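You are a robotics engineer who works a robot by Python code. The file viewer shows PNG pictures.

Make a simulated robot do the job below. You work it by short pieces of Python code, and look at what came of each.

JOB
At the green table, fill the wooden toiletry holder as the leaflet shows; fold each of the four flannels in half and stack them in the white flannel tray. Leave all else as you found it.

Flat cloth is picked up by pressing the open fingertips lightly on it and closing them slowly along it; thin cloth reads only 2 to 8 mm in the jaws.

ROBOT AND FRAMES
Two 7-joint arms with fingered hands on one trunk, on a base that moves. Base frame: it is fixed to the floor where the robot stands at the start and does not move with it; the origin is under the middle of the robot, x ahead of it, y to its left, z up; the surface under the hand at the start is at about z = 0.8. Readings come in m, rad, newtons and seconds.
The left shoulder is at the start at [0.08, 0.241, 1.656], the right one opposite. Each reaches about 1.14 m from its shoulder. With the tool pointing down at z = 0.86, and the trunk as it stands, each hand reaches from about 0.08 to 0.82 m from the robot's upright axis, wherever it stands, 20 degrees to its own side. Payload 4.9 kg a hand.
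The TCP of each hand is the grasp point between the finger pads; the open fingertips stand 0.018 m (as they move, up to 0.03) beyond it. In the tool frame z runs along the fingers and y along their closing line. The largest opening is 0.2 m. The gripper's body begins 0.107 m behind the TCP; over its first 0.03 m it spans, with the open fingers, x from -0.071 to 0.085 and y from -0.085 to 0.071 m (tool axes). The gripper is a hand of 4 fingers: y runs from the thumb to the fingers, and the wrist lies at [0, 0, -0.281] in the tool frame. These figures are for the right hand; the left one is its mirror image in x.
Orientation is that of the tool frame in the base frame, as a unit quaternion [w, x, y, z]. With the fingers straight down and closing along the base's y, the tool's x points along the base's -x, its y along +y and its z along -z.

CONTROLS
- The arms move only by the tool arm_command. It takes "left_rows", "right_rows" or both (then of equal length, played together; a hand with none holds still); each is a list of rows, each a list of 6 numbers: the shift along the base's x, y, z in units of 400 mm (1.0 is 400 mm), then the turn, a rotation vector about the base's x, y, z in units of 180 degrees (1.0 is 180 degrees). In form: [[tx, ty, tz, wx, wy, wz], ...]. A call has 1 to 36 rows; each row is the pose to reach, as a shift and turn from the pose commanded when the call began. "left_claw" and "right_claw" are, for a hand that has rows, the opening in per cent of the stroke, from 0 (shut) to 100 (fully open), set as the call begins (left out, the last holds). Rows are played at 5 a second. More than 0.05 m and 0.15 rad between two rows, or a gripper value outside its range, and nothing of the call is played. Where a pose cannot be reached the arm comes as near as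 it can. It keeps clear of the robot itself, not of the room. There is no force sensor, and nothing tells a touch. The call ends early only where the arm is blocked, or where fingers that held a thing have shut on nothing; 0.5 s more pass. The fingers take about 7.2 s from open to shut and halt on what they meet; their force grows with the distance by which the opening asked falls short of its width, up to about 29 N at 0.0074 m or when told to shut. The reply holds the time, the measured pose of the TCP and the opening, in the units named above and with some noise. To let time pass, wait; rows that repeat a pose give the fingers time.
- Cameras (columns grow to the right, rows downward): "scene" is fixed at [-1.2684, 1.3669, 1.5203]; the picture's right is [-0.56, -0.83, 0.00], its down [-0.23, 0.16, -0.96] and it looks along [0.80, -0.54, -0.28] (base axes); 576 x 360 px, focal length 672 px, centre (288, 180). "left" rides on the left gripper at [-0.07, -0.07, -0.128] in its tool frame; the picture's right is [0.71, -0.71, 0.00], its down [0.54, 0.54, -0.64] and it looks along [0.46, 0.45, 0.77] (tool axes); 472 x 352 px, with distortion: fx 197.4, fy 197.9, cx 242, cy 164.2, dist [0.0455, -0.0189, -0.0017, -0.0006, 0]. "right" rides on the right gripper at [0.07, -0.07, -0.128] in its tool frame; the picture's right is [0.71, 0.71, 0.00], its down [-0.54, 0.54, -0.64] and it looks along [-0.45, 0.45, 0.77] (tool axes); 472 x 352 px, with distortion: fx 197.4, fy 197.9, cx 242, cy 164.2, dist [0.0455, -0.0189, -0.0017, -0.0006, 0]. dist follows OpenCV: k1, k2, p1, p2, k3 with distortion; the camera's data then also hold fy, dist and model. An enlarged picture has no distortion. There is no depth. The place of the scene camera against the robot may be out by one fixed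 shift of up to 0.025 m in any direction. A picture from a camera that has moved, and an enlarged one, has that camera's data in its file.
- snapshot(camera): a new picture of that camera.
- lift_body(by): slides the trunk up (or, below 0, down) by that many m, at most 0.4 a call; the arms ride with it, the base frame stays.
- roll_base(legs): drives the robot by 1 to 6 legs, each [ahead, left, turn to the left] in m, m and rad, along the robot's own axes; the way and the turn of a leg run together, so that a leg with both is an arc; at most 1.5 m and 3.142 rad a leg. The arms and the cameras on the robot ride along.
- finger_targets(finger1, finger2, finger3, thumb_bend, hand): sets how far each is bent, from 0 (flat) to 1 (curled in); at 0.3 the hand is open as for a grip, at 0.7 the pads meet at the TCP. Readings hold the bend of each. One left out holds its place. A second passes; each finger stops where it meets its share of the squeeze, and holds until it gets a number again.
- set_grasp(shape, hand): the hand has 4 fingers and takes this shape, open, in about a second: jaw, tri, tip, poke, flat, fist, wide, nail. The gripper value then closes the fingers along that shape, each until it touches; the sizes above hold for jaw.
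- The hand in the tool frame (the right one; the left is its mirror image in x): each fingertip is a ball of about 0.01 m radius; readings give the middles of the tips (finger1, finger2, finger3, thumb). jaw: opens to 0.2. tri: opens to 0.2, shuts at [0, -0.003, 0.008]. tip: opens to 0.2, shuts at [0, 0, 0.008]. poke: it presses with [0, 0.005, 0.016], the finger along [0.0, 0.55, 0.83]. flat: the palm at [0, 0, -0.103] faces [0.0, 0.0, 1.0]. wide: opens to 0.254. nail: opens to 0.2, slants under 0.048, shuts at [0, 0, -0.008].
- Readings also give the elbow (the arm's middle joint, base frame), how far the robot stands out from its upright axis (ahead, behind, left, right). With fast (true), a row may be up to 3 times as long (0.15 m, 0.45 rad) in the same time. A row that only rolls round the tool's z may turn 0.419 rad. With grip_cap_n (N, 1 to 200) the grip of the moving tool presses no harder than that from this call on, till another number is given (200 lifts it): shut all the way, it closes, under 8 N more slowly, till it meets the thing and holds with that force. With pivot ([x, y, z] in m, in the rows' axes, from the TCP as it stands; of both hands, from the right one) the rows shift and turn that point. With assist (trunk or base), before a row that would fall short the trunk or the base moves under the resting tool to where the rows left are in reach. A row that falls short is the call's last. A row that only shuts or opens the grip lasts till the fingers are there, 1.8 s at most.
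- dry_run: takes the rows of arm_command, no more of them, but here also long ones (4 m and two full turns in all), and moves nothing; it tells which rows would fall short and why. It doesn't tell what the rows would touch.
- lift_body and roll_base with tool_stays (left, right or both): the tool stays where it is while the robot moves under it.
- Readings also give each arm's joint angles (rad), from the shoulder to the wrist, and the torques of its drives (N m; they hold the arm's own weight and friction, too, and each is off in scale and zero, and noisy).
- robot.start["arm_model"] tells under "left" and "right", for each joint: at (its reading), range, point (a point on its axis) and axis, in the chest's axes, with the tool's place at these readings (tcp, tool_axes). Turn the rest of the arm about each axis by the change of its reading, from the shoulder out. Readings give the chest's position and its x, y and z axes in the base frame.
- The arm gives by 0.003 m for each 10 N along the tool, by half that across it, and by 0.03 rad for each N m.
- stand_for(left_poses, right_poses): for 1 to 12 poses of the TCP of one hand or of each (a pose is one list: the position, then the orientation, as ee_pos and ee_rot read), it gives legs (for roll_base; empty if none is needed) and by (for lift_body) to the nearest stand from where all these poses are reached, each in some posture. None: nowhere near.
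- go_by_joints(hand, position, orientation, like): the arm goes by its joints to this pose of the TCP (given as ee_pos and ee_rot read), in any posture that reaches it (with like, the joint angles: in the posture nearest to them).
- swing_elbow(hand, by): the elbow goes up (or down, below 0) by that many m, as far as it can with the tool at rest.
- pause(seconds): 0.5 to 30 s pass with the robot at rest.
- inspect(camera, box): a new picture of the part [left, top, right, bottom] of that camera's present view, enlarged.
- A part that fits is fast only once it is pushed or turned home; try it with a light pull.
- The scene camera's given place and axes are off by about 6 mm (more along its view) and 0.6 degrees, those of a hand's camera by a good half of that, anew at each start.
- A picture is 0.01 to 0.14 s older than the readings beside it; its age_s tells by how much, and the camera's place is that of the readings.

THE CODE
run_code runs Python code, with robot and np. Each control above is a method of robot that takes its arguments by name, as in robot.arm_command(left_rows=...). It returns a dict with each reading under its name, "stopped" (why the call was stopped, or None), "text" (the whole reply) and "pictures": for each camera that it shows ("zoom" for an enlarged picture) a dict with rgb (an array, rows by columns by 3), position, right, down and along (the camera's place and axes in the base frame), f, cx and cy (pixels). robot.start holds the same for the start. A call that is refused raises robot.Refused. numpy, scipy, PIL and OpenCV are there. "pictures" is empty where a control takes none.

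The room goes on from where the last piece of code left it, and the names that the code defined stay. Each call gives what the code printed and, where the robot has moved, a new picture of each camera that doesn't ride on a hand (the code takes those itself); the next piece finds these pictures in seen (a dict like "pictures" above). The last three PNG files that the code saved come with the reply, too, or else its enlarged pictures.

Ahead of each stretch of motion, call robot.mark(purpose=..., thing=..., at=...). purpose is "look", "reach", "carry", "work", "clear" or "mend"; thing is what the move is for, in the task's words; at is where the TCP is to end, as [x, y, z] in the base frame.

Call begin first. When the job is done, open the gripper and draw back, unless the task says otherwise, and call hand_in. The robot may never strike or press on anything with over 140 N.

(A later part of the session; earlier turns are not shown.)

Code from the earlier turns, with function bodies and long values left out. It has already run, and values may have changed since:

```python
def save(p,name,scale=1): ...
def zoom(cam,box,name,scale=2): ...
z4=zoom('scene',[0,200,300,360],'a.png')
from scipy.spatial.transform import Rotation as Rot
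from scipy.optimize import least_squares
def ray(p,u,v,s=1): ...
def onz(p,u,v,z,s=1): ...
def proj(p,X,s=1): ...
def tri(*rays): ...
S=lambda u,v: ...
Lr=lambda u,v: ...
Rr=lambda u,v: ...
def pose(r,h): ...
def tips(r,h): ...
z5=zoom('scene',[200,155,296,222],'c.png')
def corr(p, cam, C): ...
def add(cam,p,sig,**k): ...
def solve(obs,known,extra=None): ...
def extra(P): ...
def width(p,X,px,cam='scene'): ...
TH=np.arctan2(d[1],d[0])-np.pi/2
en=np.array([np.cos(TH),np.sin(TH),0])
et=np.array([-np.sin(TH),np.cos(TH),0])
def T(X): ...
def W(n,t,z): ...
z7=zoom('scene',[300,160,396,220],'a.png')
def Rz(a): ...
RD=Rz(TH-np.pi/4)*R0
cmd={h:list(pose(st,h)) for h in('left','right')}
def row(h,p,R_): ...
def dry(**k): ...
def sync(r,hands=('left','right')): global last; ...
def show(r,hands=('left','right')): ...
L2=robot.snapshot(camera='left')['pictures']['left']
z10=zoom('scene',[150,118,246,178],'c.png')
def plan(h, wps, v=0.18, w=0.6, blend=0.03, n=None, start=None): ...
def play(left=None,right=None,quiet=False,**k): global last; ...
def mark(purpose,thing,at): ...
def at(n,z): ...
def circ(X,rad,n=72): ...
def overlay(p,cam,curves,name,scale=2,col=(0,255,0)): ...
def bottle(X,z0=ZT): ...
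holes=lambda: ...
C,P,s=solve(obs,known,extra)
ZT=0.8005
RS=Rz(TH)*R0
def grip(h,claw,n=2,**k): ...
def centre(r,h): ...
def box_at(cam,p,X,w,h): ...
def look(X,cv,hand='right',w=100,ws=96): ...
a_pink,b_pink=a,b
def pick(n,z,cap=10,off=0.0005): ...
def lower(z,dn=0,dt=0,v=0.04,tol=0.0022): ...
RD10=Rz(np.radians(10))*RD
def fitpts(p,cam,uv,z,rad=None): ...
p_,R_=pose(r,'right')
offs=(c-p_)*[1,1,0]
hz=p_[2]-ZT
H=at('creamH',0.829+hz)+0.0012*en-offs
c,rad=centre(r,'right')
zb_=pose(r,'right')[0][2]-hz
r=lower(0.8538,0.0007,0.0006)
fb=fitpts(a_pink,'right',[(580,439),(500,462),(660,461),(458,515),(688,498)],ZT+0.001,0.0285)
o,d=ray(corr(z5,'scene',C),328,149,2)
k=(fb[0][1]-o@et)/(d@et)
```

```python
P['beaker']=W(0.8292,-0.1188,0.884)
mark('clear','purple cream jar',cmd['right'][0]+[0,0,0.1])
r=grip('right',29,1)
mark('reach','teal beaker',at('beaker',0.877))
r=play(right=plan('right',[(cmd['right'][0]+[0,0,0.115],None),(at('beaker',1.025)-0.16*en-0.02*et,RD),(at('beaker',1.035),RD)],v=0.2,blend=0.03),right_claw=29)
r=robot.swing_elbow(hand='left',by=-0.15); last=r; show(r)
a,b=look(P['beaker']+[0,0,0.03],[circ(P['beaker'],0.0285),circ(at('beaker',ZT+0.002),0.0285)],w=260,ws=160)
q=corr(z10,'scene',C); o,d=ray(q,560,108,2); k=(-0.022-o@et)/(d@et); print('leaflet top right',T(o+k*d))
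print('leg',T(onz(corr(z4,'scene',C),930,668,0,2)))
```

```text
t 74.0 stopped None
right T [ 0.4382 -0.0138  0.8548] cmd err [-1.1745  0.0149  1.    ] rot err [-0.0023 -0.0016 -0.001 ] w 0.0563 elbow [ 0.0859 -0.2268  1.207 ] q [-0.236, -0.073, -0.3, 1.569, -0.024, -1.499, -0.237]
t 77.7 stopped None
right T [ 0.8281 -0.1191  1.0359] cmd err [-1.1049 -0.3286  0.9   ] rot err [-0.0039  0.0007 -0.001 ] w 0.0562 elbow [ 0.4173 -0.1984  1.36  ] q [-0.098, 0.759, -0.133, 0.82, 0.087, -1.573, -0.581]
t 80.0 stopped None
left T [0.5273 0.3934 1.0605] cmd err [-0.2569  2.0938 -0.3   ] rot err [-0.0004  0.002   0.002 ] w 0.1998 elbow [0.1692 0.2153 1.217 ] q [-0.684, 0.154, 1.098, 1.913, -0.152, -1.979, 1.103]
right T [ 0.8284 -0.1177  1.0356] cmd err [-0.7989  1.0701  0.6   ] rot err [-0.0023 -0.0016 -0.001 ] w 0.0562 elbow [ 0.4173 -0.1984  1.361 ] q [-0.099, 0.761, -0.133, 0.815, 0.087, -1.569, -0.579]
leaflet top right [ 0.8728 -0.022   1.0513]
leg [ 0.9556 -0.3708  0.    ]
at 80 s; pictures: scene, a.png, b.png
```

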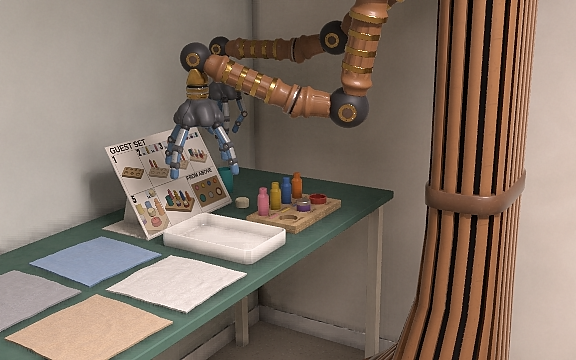

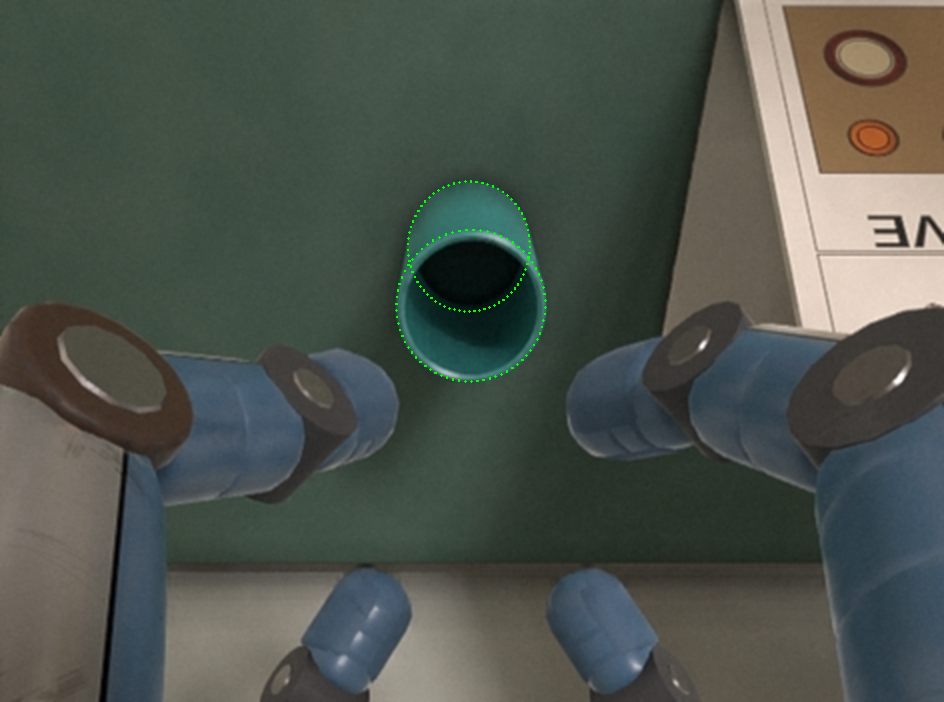

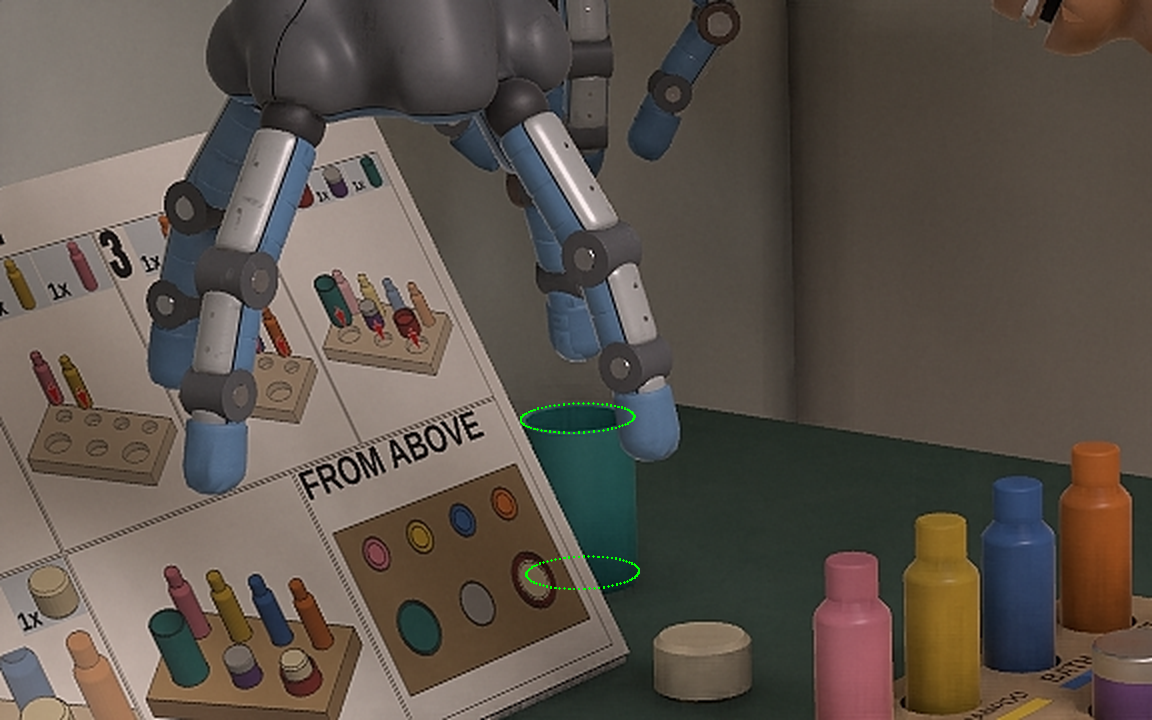

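```python
r=robot.lift_body(by=-0.11); last=r
for h in cmd: cmd[h][0]=cmd[h][0]-[0,0,0.11]
show(r)
r=play(right=plan('right',[(at('beaker',0.877)+0.0008*en-0.0005*et,None)],n=9),right_claw=39)
r=grip('right',0,1,grip_cap_n=8)
c,rad=centre(r,'right'); print(T(c),rad)
print(dry(right=[(at('beaker',1.01),RD),(at('beakerH',1.01),RD),(at('beakerH',0.89),RD)]))
a,b=look(P['beaker'],[circ(P['beaker'],0.0285)],w=200,ws=120)
```

```text
t 81.9 stopped None
left T [0.5273 0.392  0.9513] cmd err [-0.2484  0.662   0.5   ] rot err [0. 0. 0.] w 0.1998 elbow [0.1687 0.2166 1.108 ] q [-0.679, 0.152, 1.089, 1.915, -0.145, -1.979, 1.107]
right T [ 0.8284 -0.1189  0.9261] cmd err [-0.7988 -0.1383  1.1   ] rot err [-0.0023 -0.0016 -0.001 ] w 0.0562 elbow [ 0.4182 -0.1988  1.252 ] q [-0.094, 0.763, -0.143, 0.813, 0.094, -1.567, -0.578]
t 84.8 stopped None
right T [ 0.8286 -0.1187  0.8774] cmd err [-1.3836  0.5935  0.4   ] rot err [-0.0043 -0.0013 -0.001 ] w 0.0762 elbow [ 0.4292 -0.1939  1.265 ] q [-0.106, 0.801, -0.141, 0.623, 0.099, -1.415, -0.585]
t 86.4 stopped None
right T [ 0.8288 -0.1189  0.8775] cmd err [-1.2429  0.4197  0.5   ] rot err [-0.0043 -0.0013 -0.001 ] w 0.0486 elbow [ 0.4292 -0.1939  1.265 ] q [-0.106, 0.801, -0.141, 0.623, 0.099, -1.417, -0.585]
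[ 0.829  -0.1177  0.8687] 0.03521042528035336
every row is in reach
right fingertips at the last pose, as now bent (base frame): [[0.331, 0.27, 0.883], [0.377, 0.291, 0.882], [0.398, 0.245, 0.882], [0.353, 0.225, 0.882]]
at 86 s; pictures: scene, a.png, b.png
```

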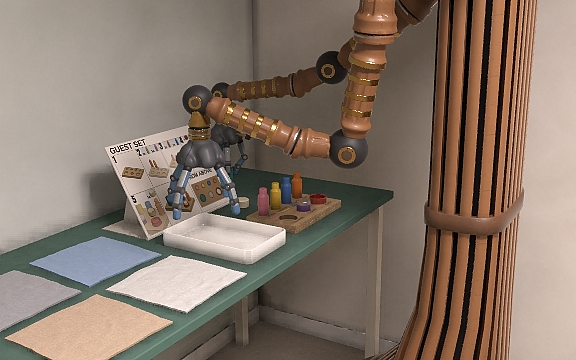

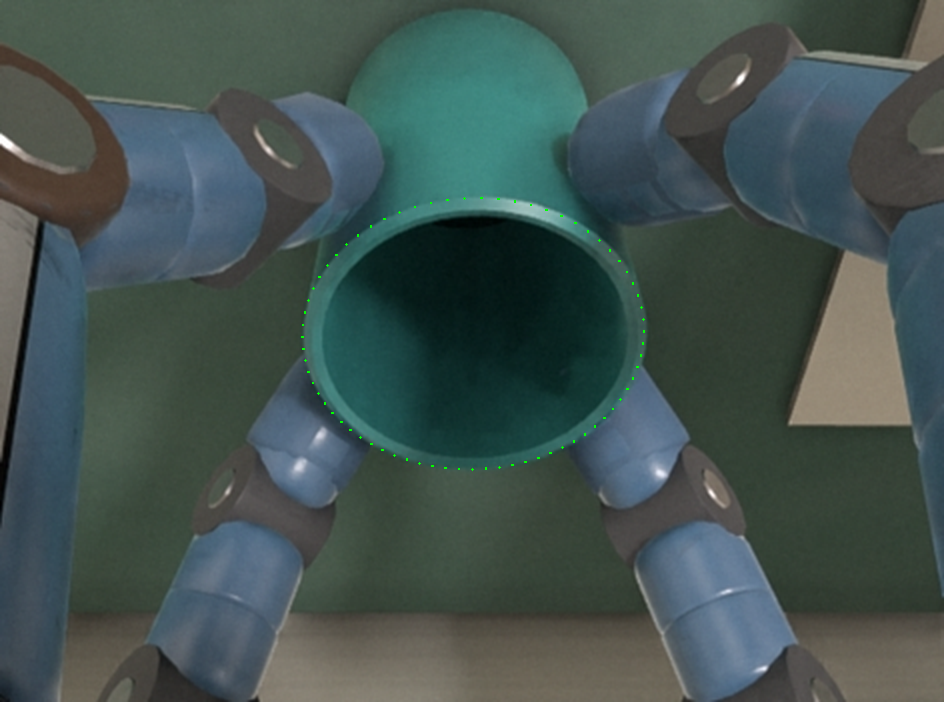

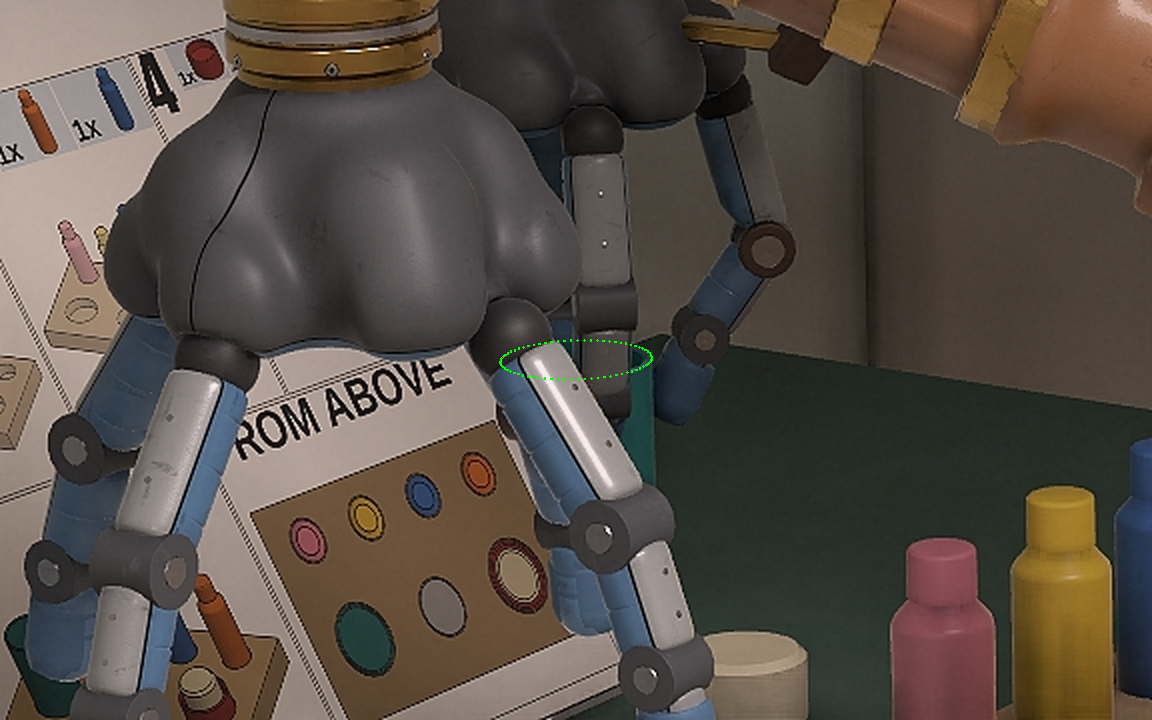

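```python
mark('carry','teal beaker',at('beakerH',0.888))
p_,R_=pose(last,'right'); c,rad=centre(last,'right'); offs=(c-p_)*[1,1,0]-0.0006*et; hz=p_[2]-ZT
H=at('beakerH',0.829+hz)+0.0015*en-offs
r=play(right=plan('right',[(at('beaker',0.93),None),(W(0.68,-0.119,1.015),None),(np.r_[H[:2],1.02],None),(H,None)],v=0.2,blend=0.03))
c,rad=centre(r,'right'); print(T(c),rad); zb_=pose(r,'right')[0][2]-hz; print(zb_)
a,b=look(P['beakerH']+[0,0,0.025],[circ(np.r_[c[:2],zb_+0.001],0.0285,36),circ(np.r_[c[:2],zb_+0.0835],0.0285,36)]+holes(),w=160)
```

```text
t 92.0 stopped None
right T [0.4403 0.0823 0.9067] cmd err [-1.1677  0.3222  0.7   ] rot err [-0.002   0.0004 -0.001 ] w 0.0482 elbow [ 0.3269 -0.3177  1.177 ] q [0.478, 0.614, -1.719, 1.808, 0.609, -1.682, 0.572]
[0.4408 0.0835 0.8983] 0.03522899580982849
0.8297
at 92 s; pictures: scene, a.png, b.png
```

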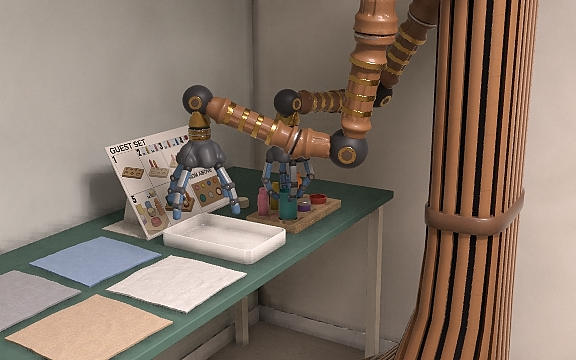

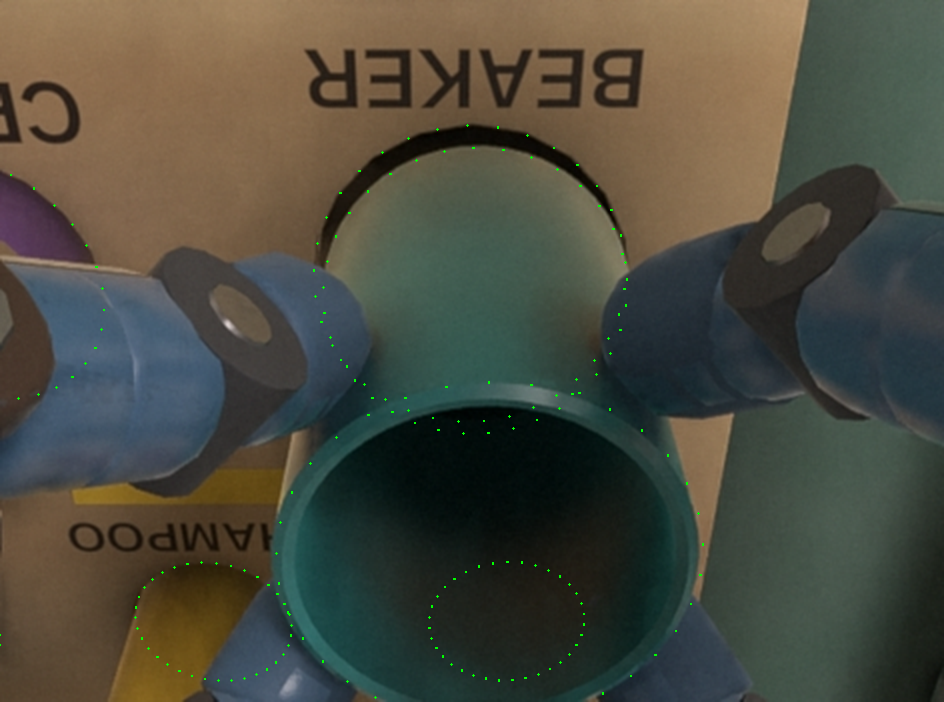

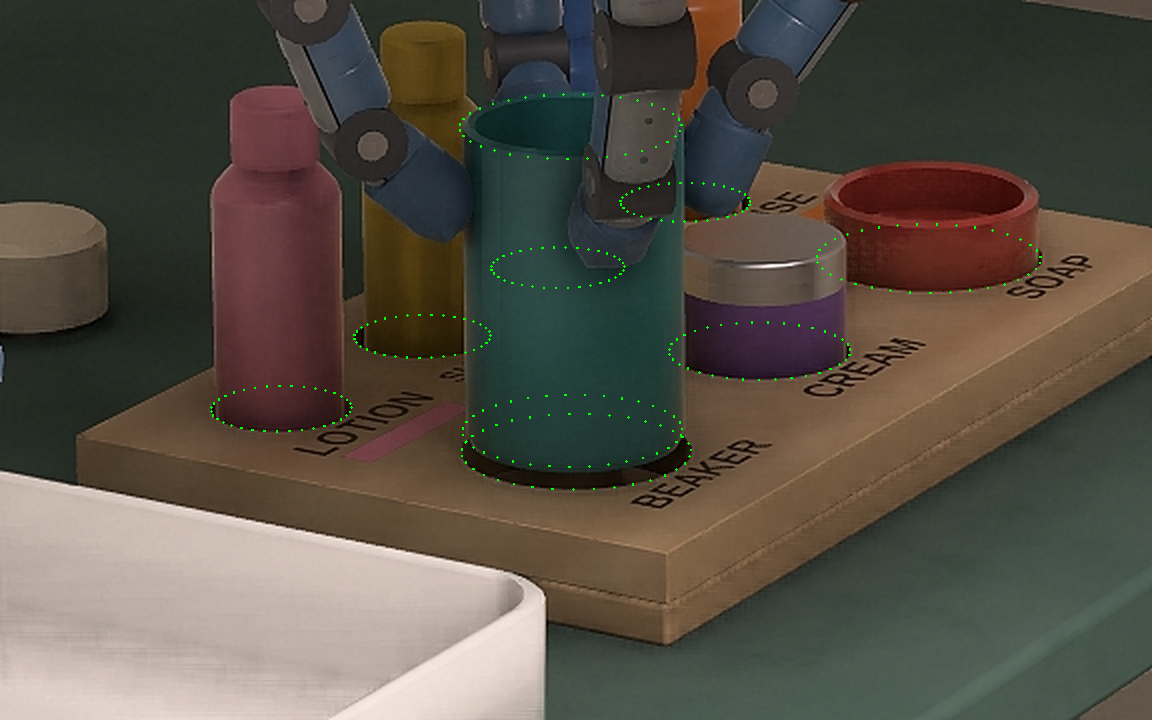

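```python
r=lower(0.888,0.0,-0.0007)
mark('clear','teal beaker',cmd['right'][0]+[0,0,0.06])
r=grip('right',37,1)
mark('reach','soap',at('soap',0.829))
r=play(right=plan('right',[(cmd['right'][0]+[0,0,0.075],None),(at('soap',0.965),RD),(at('soap',0.86),RD)],v=0.18,blend=0.025))
a,b=look(P['soap'],[circ(P['soap']-[0,0,0.003],0.0213),circ(at('soap',ZT+0.002),0.0213)]+holes(),w=160)
zs=zoom('scene',[245,170,341,230],'c.png')
```

```text
t 93.1 stopped None
right T [0.44   0.0821 0.8895] cmd err [-1.5152  0.7407  1.5   ] rot err [-0.002   0.0004  0.001 ] w 0.0482 elbow [ 0.3215 -0.3174  1.174 ] q [0.483, 0.602, -1.735, 1.777, 0.592, -1.649, 0.56]
centre [0.4399 0.0837 0.8812] 0.03486392748520283 [-0.36, 11.89, 7.91, 8.13, 0.03, -0.21, -0.09]
t 94.5 stopped None
right T [0.4398 0.0819 0.8892] cmd err [-1.689  0.6    1.2  ] rot err [-0.002   0.0004  0.001 ] w 0.0752 elbow [ 0.3215 -0.3174  1.174 ] q [0.485, 0.602, -1.735, 1.777, 0.592, -1.648, 0.56]
t 97.8 stopped None
right T [ 0.6707 -0.004   0.8605] cmd err [-1.3919 -0.4108  0.5   ] rot err [-0.002   0.0004  0.001 ] w 0.0749 elbow [ 0.399  -0.3087  1.235 ] q [0.349, 0.794, -1.464, 1.246, 0.796, -1.417, 0.14]
at 98 s; pictures: scene, a.png, b.png, c.png
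```

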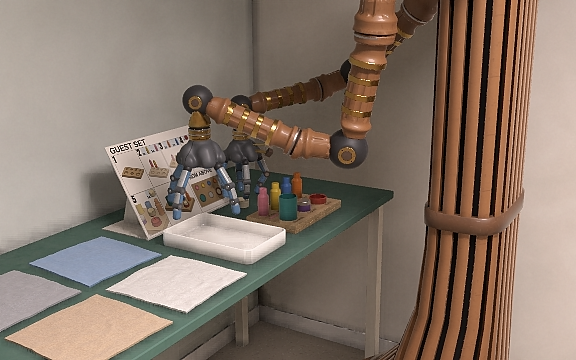

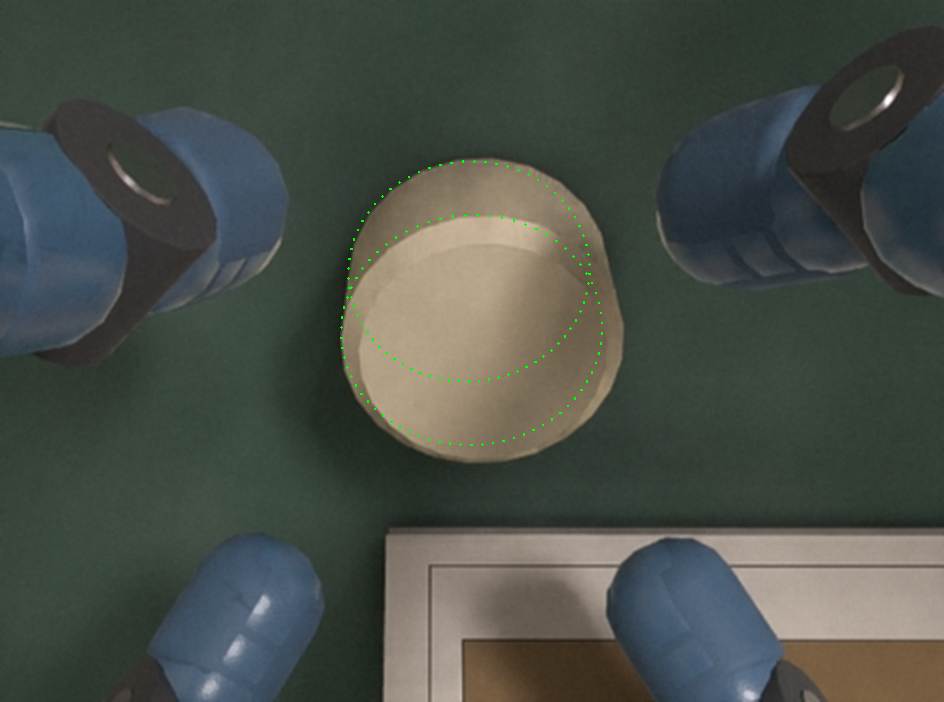

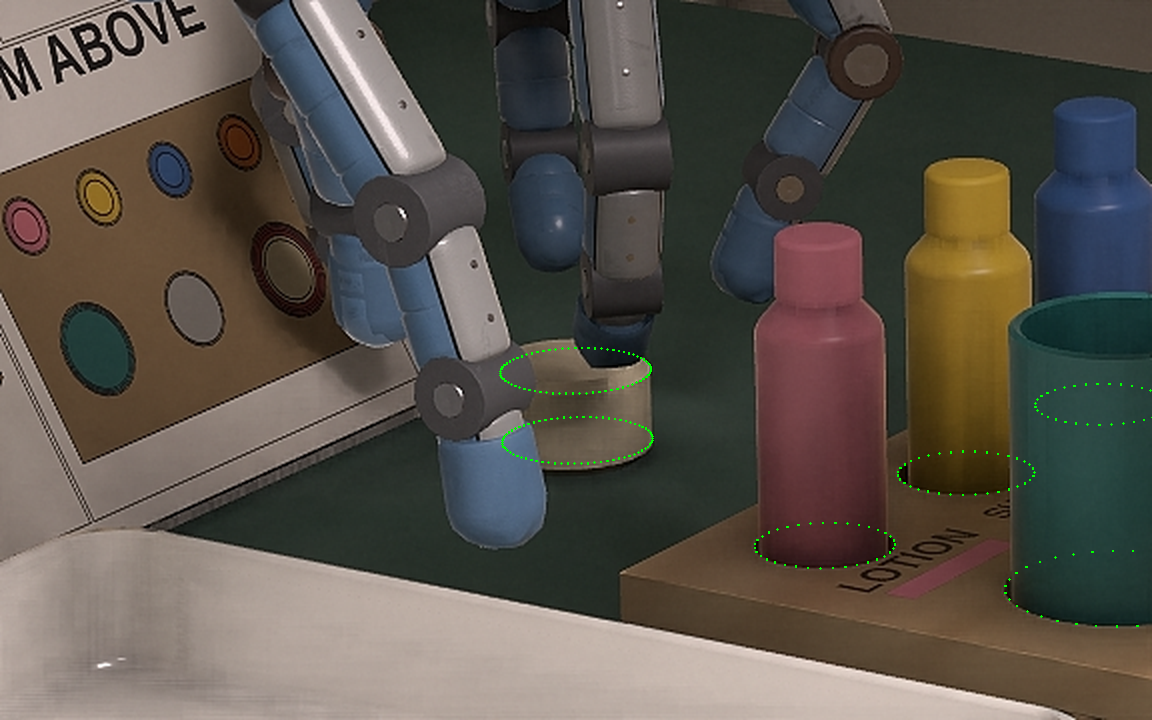

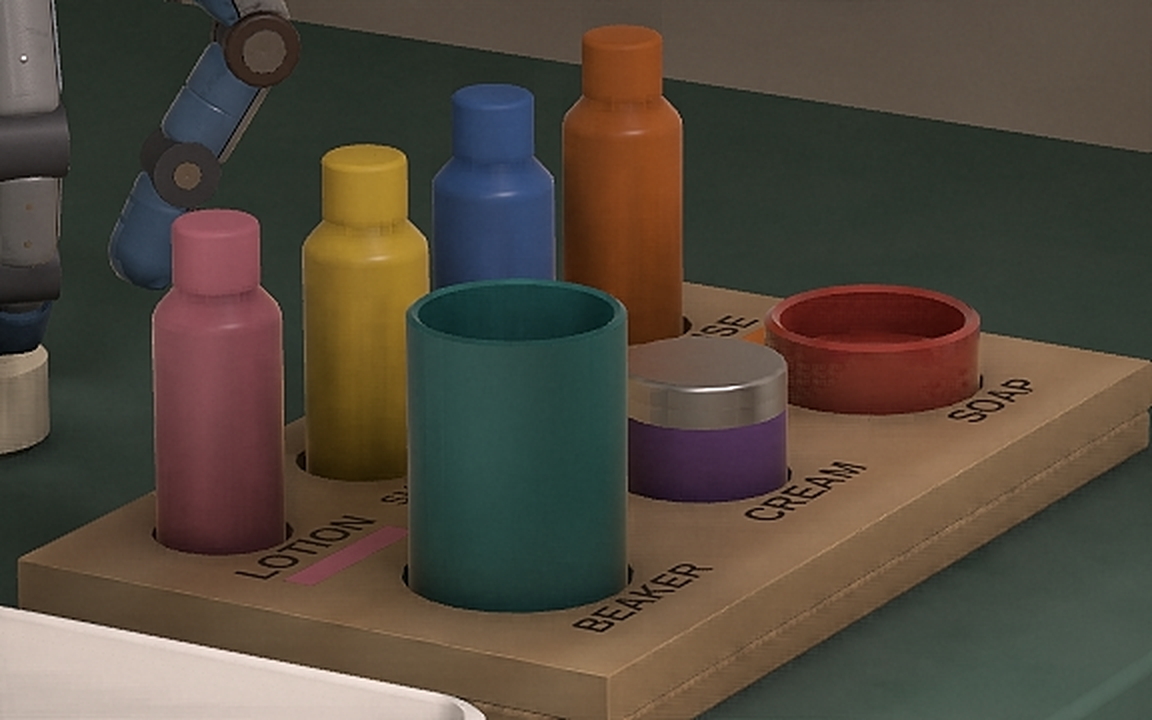

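```python
P['soap']=P['soap']+0.0016*et+0.0012*en
r=pick('soap',0.828,cap=8,off=0.001)
assert 0.036<r['right_grip_width']<0.05
mark('carry','soap',at('soapH',0.86))
p_,R_=pose(r,'right'); c,rad=centre(r,'right'); offs=Rz(np.radians(10)).apply((c-p_)*[1,1,0]); hz=p_[2]-ZT
H=at('soapH',0.847+hz)+0.0015*en+0.0003*et-offs
r=play(right=plan('right',[(at('soap',0.975),None),(np.r_[H[:2],0.975],RD10),(H,None)],v=0.18,blend=0.025))
c,rad=centre(r,'right'); print(T(c),rad); zb_=pose(r,'right')[0][2]-hz; print(zb_,hz)
a,b=look(at('soapH',0.85),[circ(np.r_[c[:2],zb_+0.002],0.023,36),circ(at('soapH',0.8415),0.026,36)],w=140)
```

```text
t 100.8 stopped None
right T [ 0.6732 -0.0017  0.829 ] cmd err [-1.126   0.2738  1.    ] rot err [-0.002   0.0004  0.001 ] w 0.0413 elbow [ 0.3975 -0.2927  1.23  ] q [0.304, 0.775, -1.45, 1.15, 0.789, -1.353, 0.108]
centre [ 0.6737 -0.0016  0.8211] 0.030207753959053497
t 105.0 stopped None
right T [ 0.4392 -0.1054  0.8768] cmd err [-1.2812  1.0301  1.3   ] rot err [-0.0018  0.0022  0.0002] w 0.0408 elbow [ 0.2485 -0.4732  1.2   ] q [1.084, 0.735, -2.107, 1.981, 0.613, -1.553, 0.197]
[ 0.4394 -0.105   0.8688] 0.030005397904087502
0.8483 0.02849999999999997
at 105 s; pictures: scene, a.png, b.png
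```

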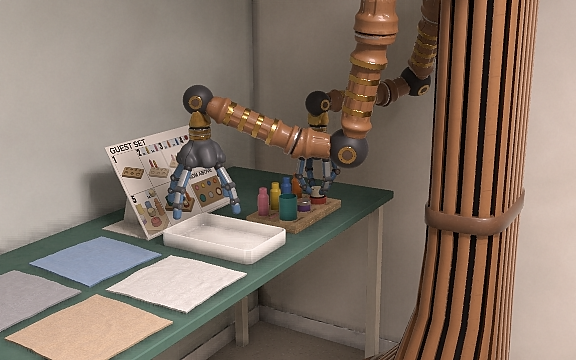

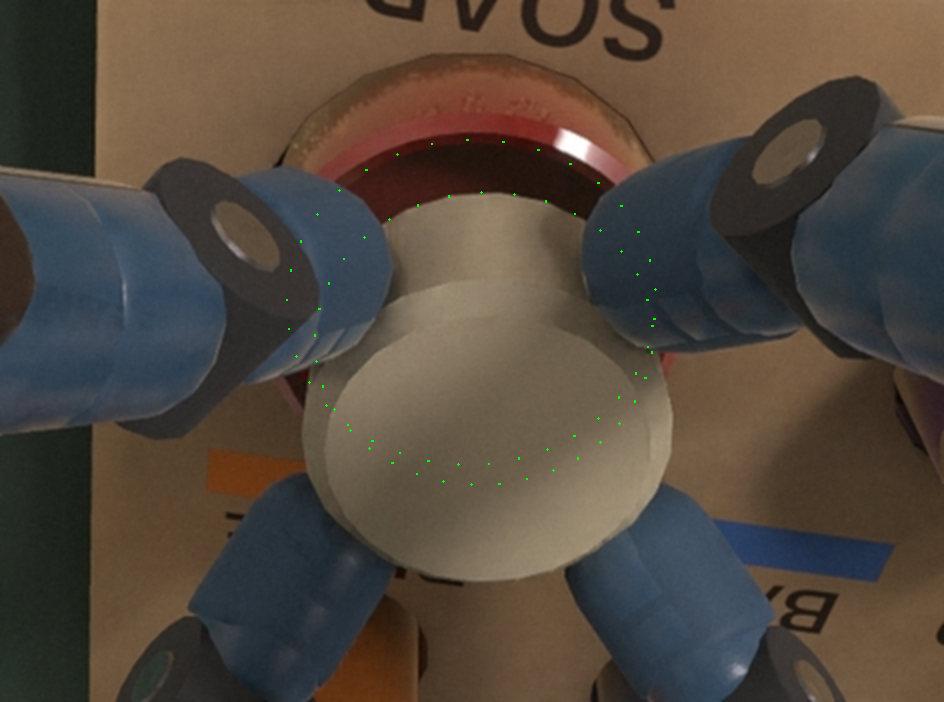

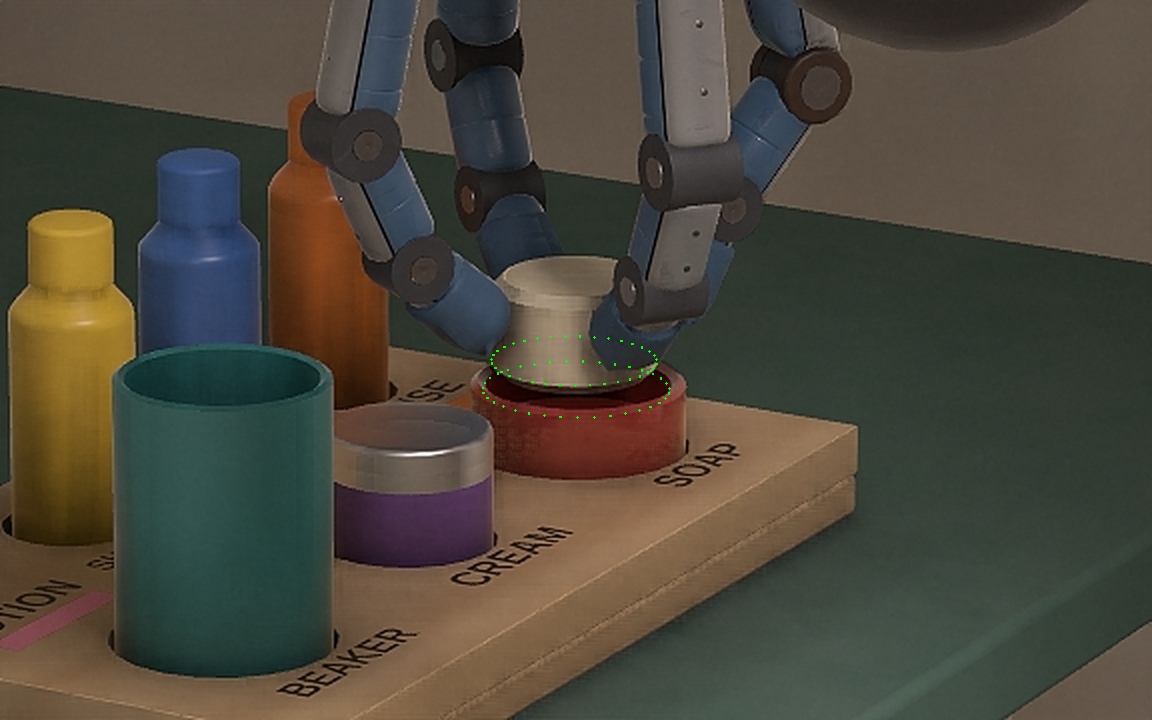

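```python
c4=corr(z4,'scene',C); print('room corner',T(onz(c4,995,568,0,2)),'table corner',T(onz(corr(z7,'scene',C),1122,372,ZT,2)))
r=lower(0.8605,-0.0006,-0.0012,tol=0.004)
mark('clear','soap',cmd['right'][0]+[0,0,0.11])
r=grip('right',30,1)
r=play(right=plan('right',[(cmd['right'][0]+[0,0,0.06],None),(cmd['right'][0]+[0,0,0.11]+0.03*en,RS)],v=0.16))
zs=zoom('scene',[245,170,341,230],'c.png')
zs=zoom('right',[110,0,370,200],'a.png')
print(r['stands out'],r['robot x, y, heading'])
```

```text
room corner [ 1.024  -0.6089  0.    ] table corner [ 0.2975 -0.4232  0.8005]
t 106.2 stopped None
right T [ 0.4385 -0.1073  0.8637] cmd err [-1.4175  0.3679  3.2   ] rot err [0.     0.     0.0002] w 0.041 elbow [ 0.2463 -0.4733  1.199 ] q [1.089, 0.731, -2.124, 1.957, 0.602, -1.524, 0.19]
centre [ 0.4389 -0.107   0.8558] 0.03013003146853524 [-0.18, 10.42, 6.73, 6.08, -0.03, -0.2, -0.21]
t 107.7 stopped None
right T [ 0.4384 -0.1072  0.8617] cmd err [-1.4672  0.5003  1.2   ] rot err [-0.002   0.0002  0.0002] w 0.059 elbow [ 0.2467 -0.4724  1.198 ] q [1.089, 0.73, -2.126, 1.951, 0.602, -1.522, 0.19]
t 110.0 stopped None
right T [ 0.4685 -0.1073  0.9719] cmd err [-1.4334  0.364   1.4   ] rot err [0.     0.     0.0009] w 0.0592 elbow [ 0.3273 -0.498   1.272 ] q [0.929, 0.949, -1.974, 2.105, 0.843, -1.592, -0.264]
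[0.65, 0.3, 0.51, 0.58] [0.0006, -0.0021, 0.439]
at 110 s; pictures: scene, c.png, a.png
```

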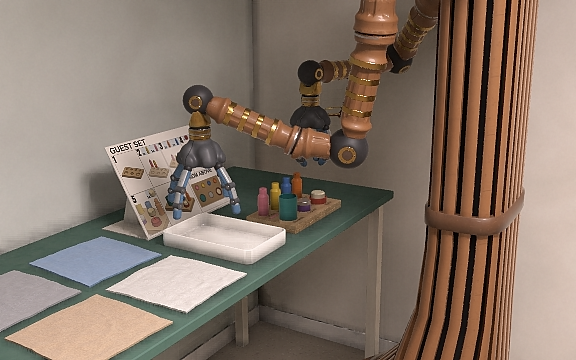

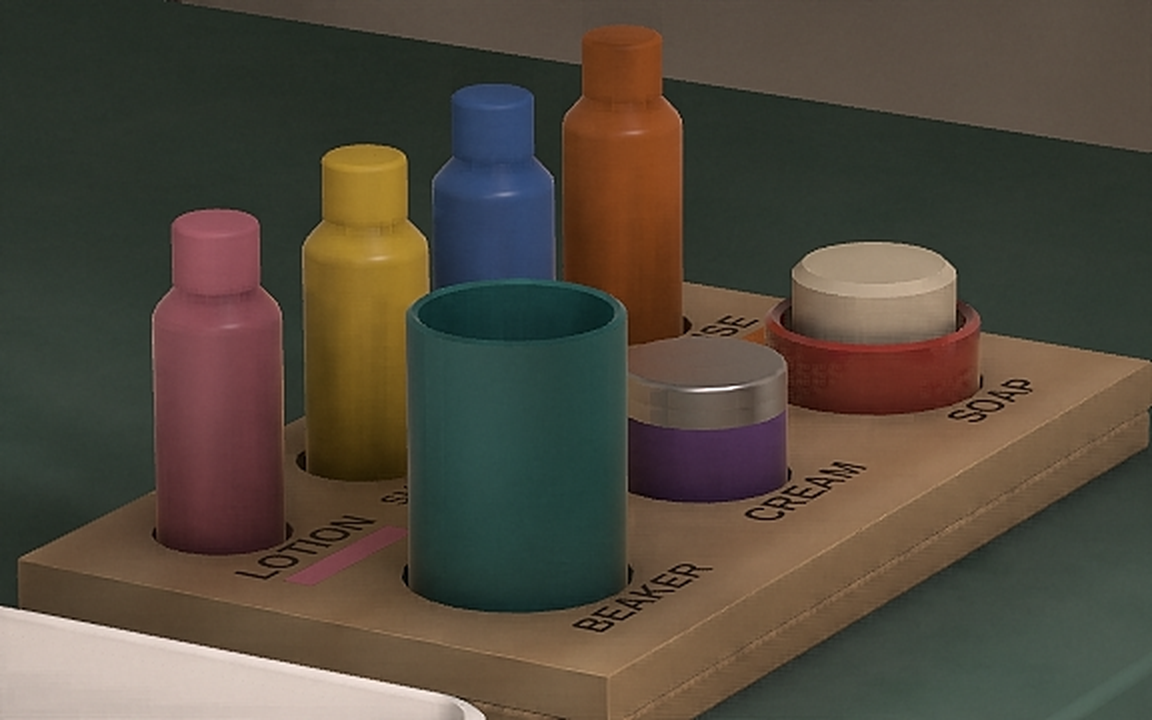

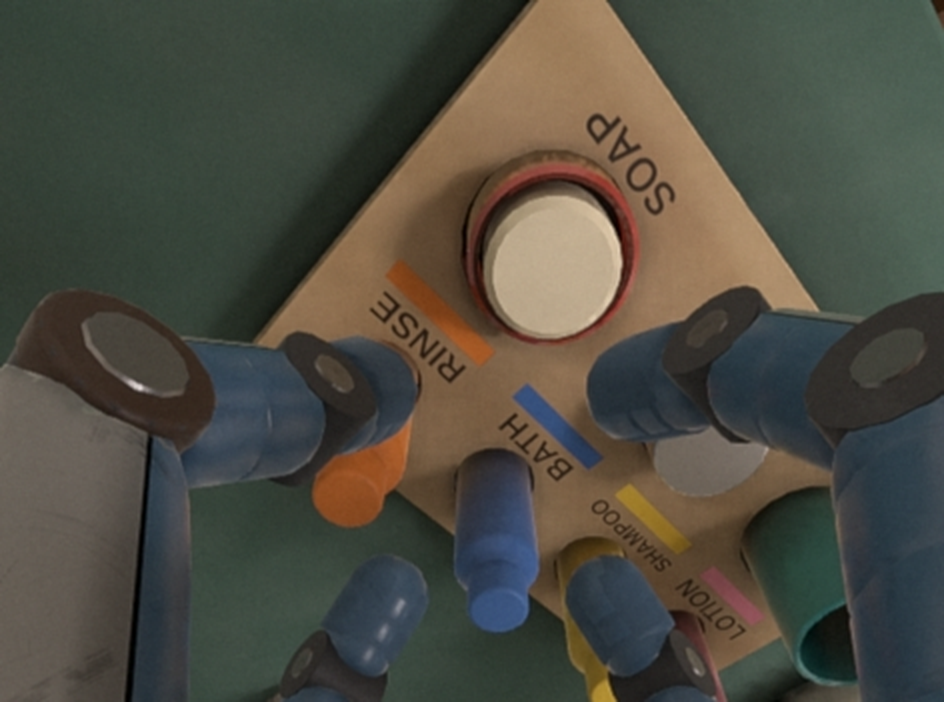

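```python
AM=robot.start['arm_model']
def fk(h,q):
    m=AM[h]; pts=np.array(m['point']); ax=np.array(m['axis']); R_=Rot.identity(); t=np.zeros(3); out=[]
    for i in range(7):
        out.append(R_.apply(pts[i])+t)
        Ri=Rot.from_rotvec(ax[i]/np.linalg.norm(ax[i])*(q[i]-m['at'][i])); t=t+R_.apply(pts[i]-Ri.apply(pts[i])); R_=R_*Ri
    return np.array(out),R_.apply(m['tcp'])+t,R_*Rot.from_matrix(np.array(m['tool_axes']).T)
def ik(h,p,Rt,q0,wt=0.01):
    rg=np.array(AM[h]['range']); lo,hi=rg[:,0]+0.08,rg[:,1]-0.08; lo[3]=0.35
    def res(q):
        _,t,R_=fk(h,q); return np.r_[(t-p)*10,(R_*Rt.inv()).as_rotvec()*3,(q-q0)*wt]
    s=least_squares(res,np.clip(q0,lo+1e-3,hi-1e-3),bounds=(lo,hi),max_nfev=40); return s.x,np.linalg.norm(s.fun[:3])/10
def segd(a,b,c,d):
    u=np.linspace(0,1,15)[:,None]; A=a+u*(b-a); B=c+u*(d-c); return np.linalg.norm(A[:,None]-B[None],axis=2).min()
def evalstand(n,t,hd,zc,tasks,d=0.19):
    Rb=Rz(TH+hd); pb=W(n,t,zc); out=[]
    for name,(cn,ct,z) in tasks.items():
        J={};E=[]
        for h,sg in(('left',1),('right',-1)):
            q0=np.array([0.35,0.8,-1.46,1.25,0.8,-1.4,0.]) 
            q,e=ik(h,Rb.inv().apply(W(cn+sg*d/2,ct,z)-pb),Rb.inv()*RS,q0); J[h]=fk(h,q); E.append(e)
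        l,r_=J['left'],J['right']
        out.append('%s e=%.0f/%.0f clr=%.2f'%(name,E[0]*1000,E[1]*1000,min(segd(l[0][3],l[0][5],r_[0][5],r_[1]),segd(l[0][3],l[0][5],r_[0][3],r_[0][5]))))
    print((n,t,round(np.degrees(hd)),zc),'; '.join(out))
tasks=dict(white=(0.457,0.59,0.82),blue=(0.745,0.59,0.82),tan=(0.457,0.877,0.82),grey=(0.748,0.877,0.82),trayLow=(0.513,0.27,0.83),trayHi=(0.513,0.37,0.99))
for a_ in [(0.05,0.62,0,1.45),(0.05,0.62,-0.2,1.45),(0.05,0.66,-0.1,1.40),(0.08,0.66,-0.15,1.45),(0.05,0.55,-0.2,1.45)]: evalstand(*a_,tasks)
zf=zoom('scene',[0,228,260,360],'a.png')
```

```text
(0.05, 0.62, 0, 1.45) white e=0/0 clr=0.13; blue e=0/0 clr=0.10; tan e=0/0 clr=0.02; grey e=0/0 clr=0.05; trayLow e=0/0 clr=0.16; trayHi e=0/7 clr=0.16
(0.05, 0.62, -11, 1.45) white e=0/0 clr=0.11; blue e=0/0 clr=0.11; tan e=0/0 clr=0.04; grey e=0/0 clr=0.04; trayLow e=0/0 clr=0.17; trayHi e=1/0 clr=0.18
(0.05, 0.66, -6, 1.4) white e=0/0 clr=0.16; blue e=0/0 clr=0.11; tan e=0/0 clr=0.05; grey e=0/0 clr=0.05; trayLow e=0/0 clr=0.16; trayHi e=1/6 clr=0.17
(0.08, 0.66, -9, 1.45) white e=0/0 clr=0.13; blue e=0/0 clr=0.11; tan e=0/0 clr=0.03; grey e=0/0 clr=0.05; trayLow e=0/0 clr=0.17; trayHi e=2/3 clr=0.18
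(0.05, 0.55, -11, 1.45) white e=0/0 clr=0.07; blue e=0/0 clr=0.09; tan e=0/0 clr=0.06; grey e=0/16 clr=0.04; trayLow e=0/0 clr=0.17; trayHi e=4/0 clr=0.19
at 110 s; pictures: a.png
```

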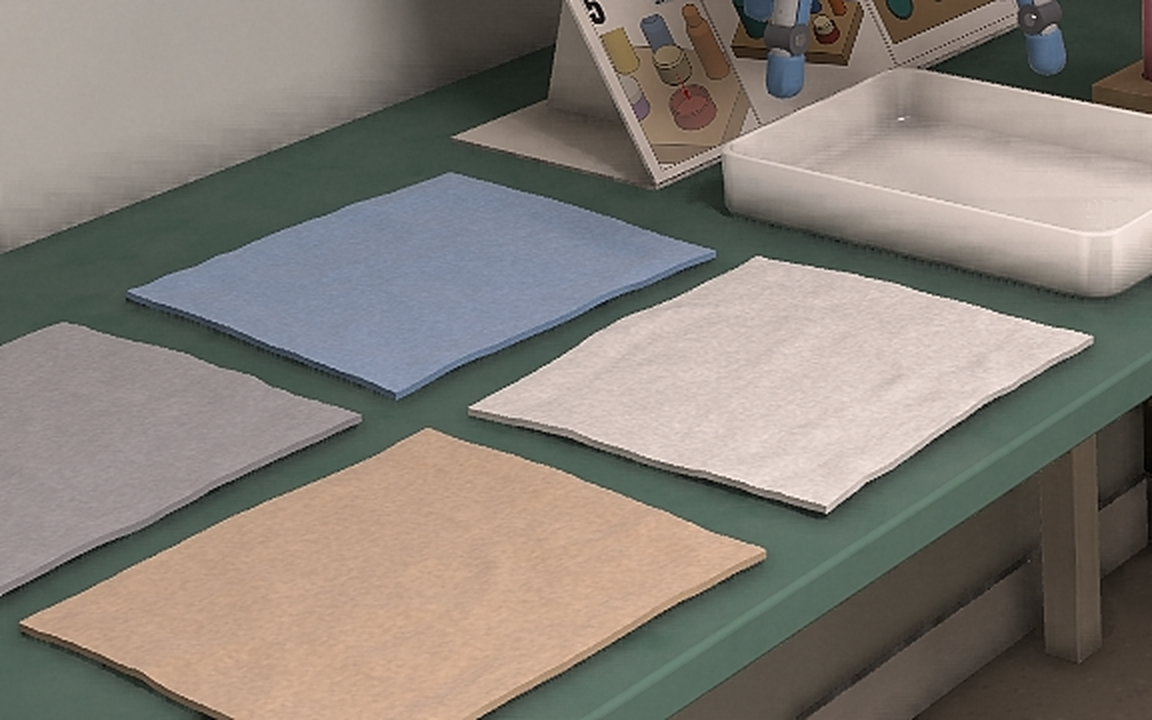

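```python
cf=corr(zf,'scene',C)
FL={}
for n,pts in dict(blue=[(452,173),(716,251),(397,395),(127,293)],white=[(757,256),(1094,337),(826,509),(469,408)],tan=[(429,428),(766,550),(20,624)],grey=[(66,322),(361,416)]).items():
    FL[n]=np.array([T(onz(cf,u,v,0.8055,2)) for u,v in pts]); print(n,FL[n][:,:2].tolist())
cl=corr(L2,'left',C); print('white by left cam',[T(onz(cl,u,v,0.8055,2))[:2] for u,v in [(377,146),(552,305),(422,401),(258,303)]])
x,y,hd=last['robot x, y, heading']; dW=W(0.06,0.61,0)[:2]-[x,y]; leg=[dW@[np.cos(hd),np.sin(hd)],dW@[-np.sin(hd),np.cos(hd)],0.0]
mark('reach','white flannel',W(0.36,0.59,0.82))
r=robot.roll_base(legs=[[float(v) for v in leg]]); sync(r); show(r); x,y,hd=r['robot x, y, heading']; print(T(np.array([x,y,0])),hd-TH,r['stands out'])
Ls=robot.snapshot(camera='left')['pictures']['left']; Rs_=robot.snapshot(camera='right')['pictures']['right']; save(Ls,'a.png',2); save(Rs_,'b.png',2)
```

```text
blue [[0.8615975698219279, 0.4577878992101947], [0.6153190118881076, 0.4729941302873542], [0.6279871743390015, 0.724519597422017], [0.8803522060116994, 0.7048811481677048]]
white [[0.5876395540954447, 0.46630091678529334], [0.3358389589159192, 0.4619053881481407], [0.3324547059692063, 0.709883183058014], [0.5805973034192734, 0.7162293535328149]]
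tan [[0.5807825538512658, 0.7455749201228179], [0.3300845764385232, 0.7595804020208956], [0.5893841539596327, 0.9977037022632157]]
grey [[0.8753076014494868, 0.7522938336983208], [0.6245864139136812, 0.7538112548872196]]
white by left cam [array([0.5888, 0.4633]), array([0.3386, 0.4599]), array([0.3338, 0.7064]), array([0.5829, 0.7062])]
t 114.0 stopped None
left T [0.5931 0.9969 0.9505] cmd err [0. 0. 0.] rot err [0. 0. 0.] w 0.1998 elbow [0.2343 0.8228 1.107 ] q [-0.675, 0.157, 1.089, 1.909, -0.15, -1.977, 1.103]
right T [0.5316 0.4986 0.9717] cmd err [0. 0. 0.] rot err [0. 0. 0.] w 0.0592 elbow [0.3885 0.108  1.272 ] q [0.929, 0.949, -1.974, 2.105, 0.843, -1.592, -0.262]
[0.0632 0.6076 0.    ] 0.004518728107001768 [0.65, 0.3, 0.51, 0.58]
at 114 s; pictures: scene, a.png, b.png
```

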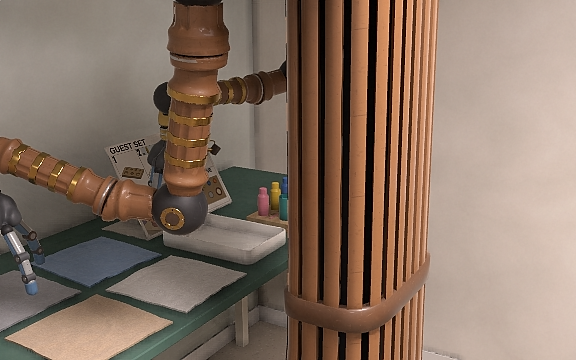

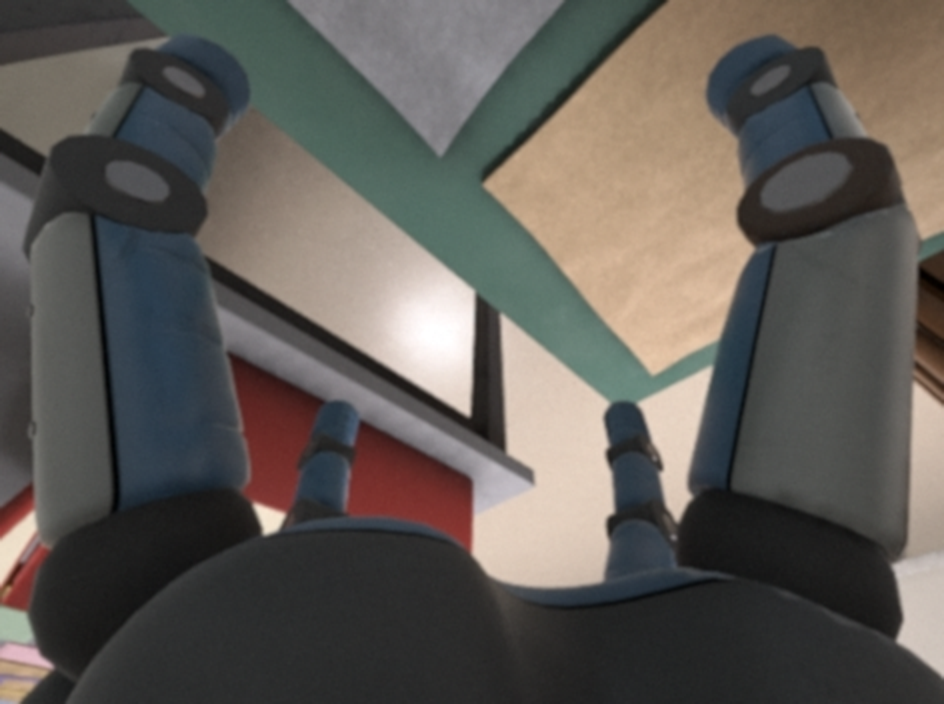

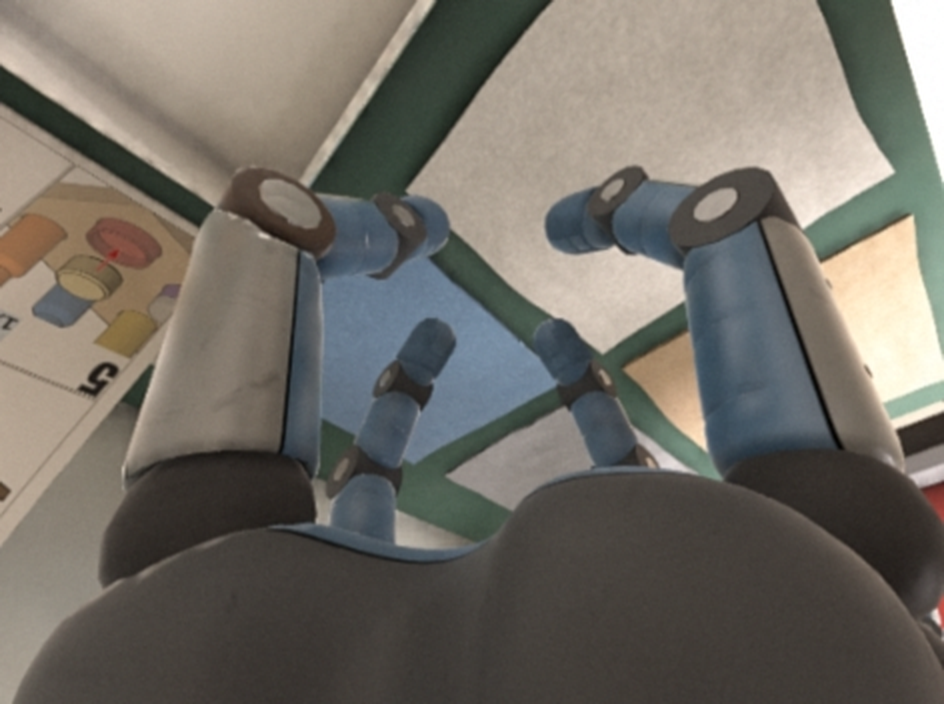

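```python
cl=corr(Ls,'left',C); print('grey NL',T(onz(cl,441,157,0.8055,2)),'tan FL',T(onz(cl,484,183,0.8055,2)),'tan NL',T(onz(cl,652,375,0.8055,2)))
cr=corr(Rs_,'right',C); print([T(onz(cr,u,v,0.8055,2))[:2] for u,v in [(406,192),(894,172),(912,215),(622,368),(445,476)]])
r=robot.set_grasp(shape='poke',hand='left'); last=r
print(r['t'],r['left_bend'],r['left_fingertips'],r['left_shape'],r['left_grip_width'])
zs=zoom('scene',[0,180,160,310],'c.png'); save(robot.snapshot(camera='left')['pictures']['left'],'a.png',2)
```

```text
grey NL [0.624  1.0033 0.8055] tan FL [0.5926 0.9951 0.8055] tan NL [0.3428 1.0099 0.8055]
[array([0.5896, 0.4661]), array([0.3315, 0.7127]), array([0.3301, 0.7613]), array([0.5811, 0.7471]), array([0.8796, 0.7547])]
115.6 [0.75, 0.75, 0.75, 0.83] [[-0.0311, -0.0004, -0.0351], [0.0, 0.0317, -0.0368], [0.0309, 0.0002, -0.0344], [0.0002, 0.004, 0.0068]] poke 0.0
at 116 s; pictures: scene, c.png, a.png
```

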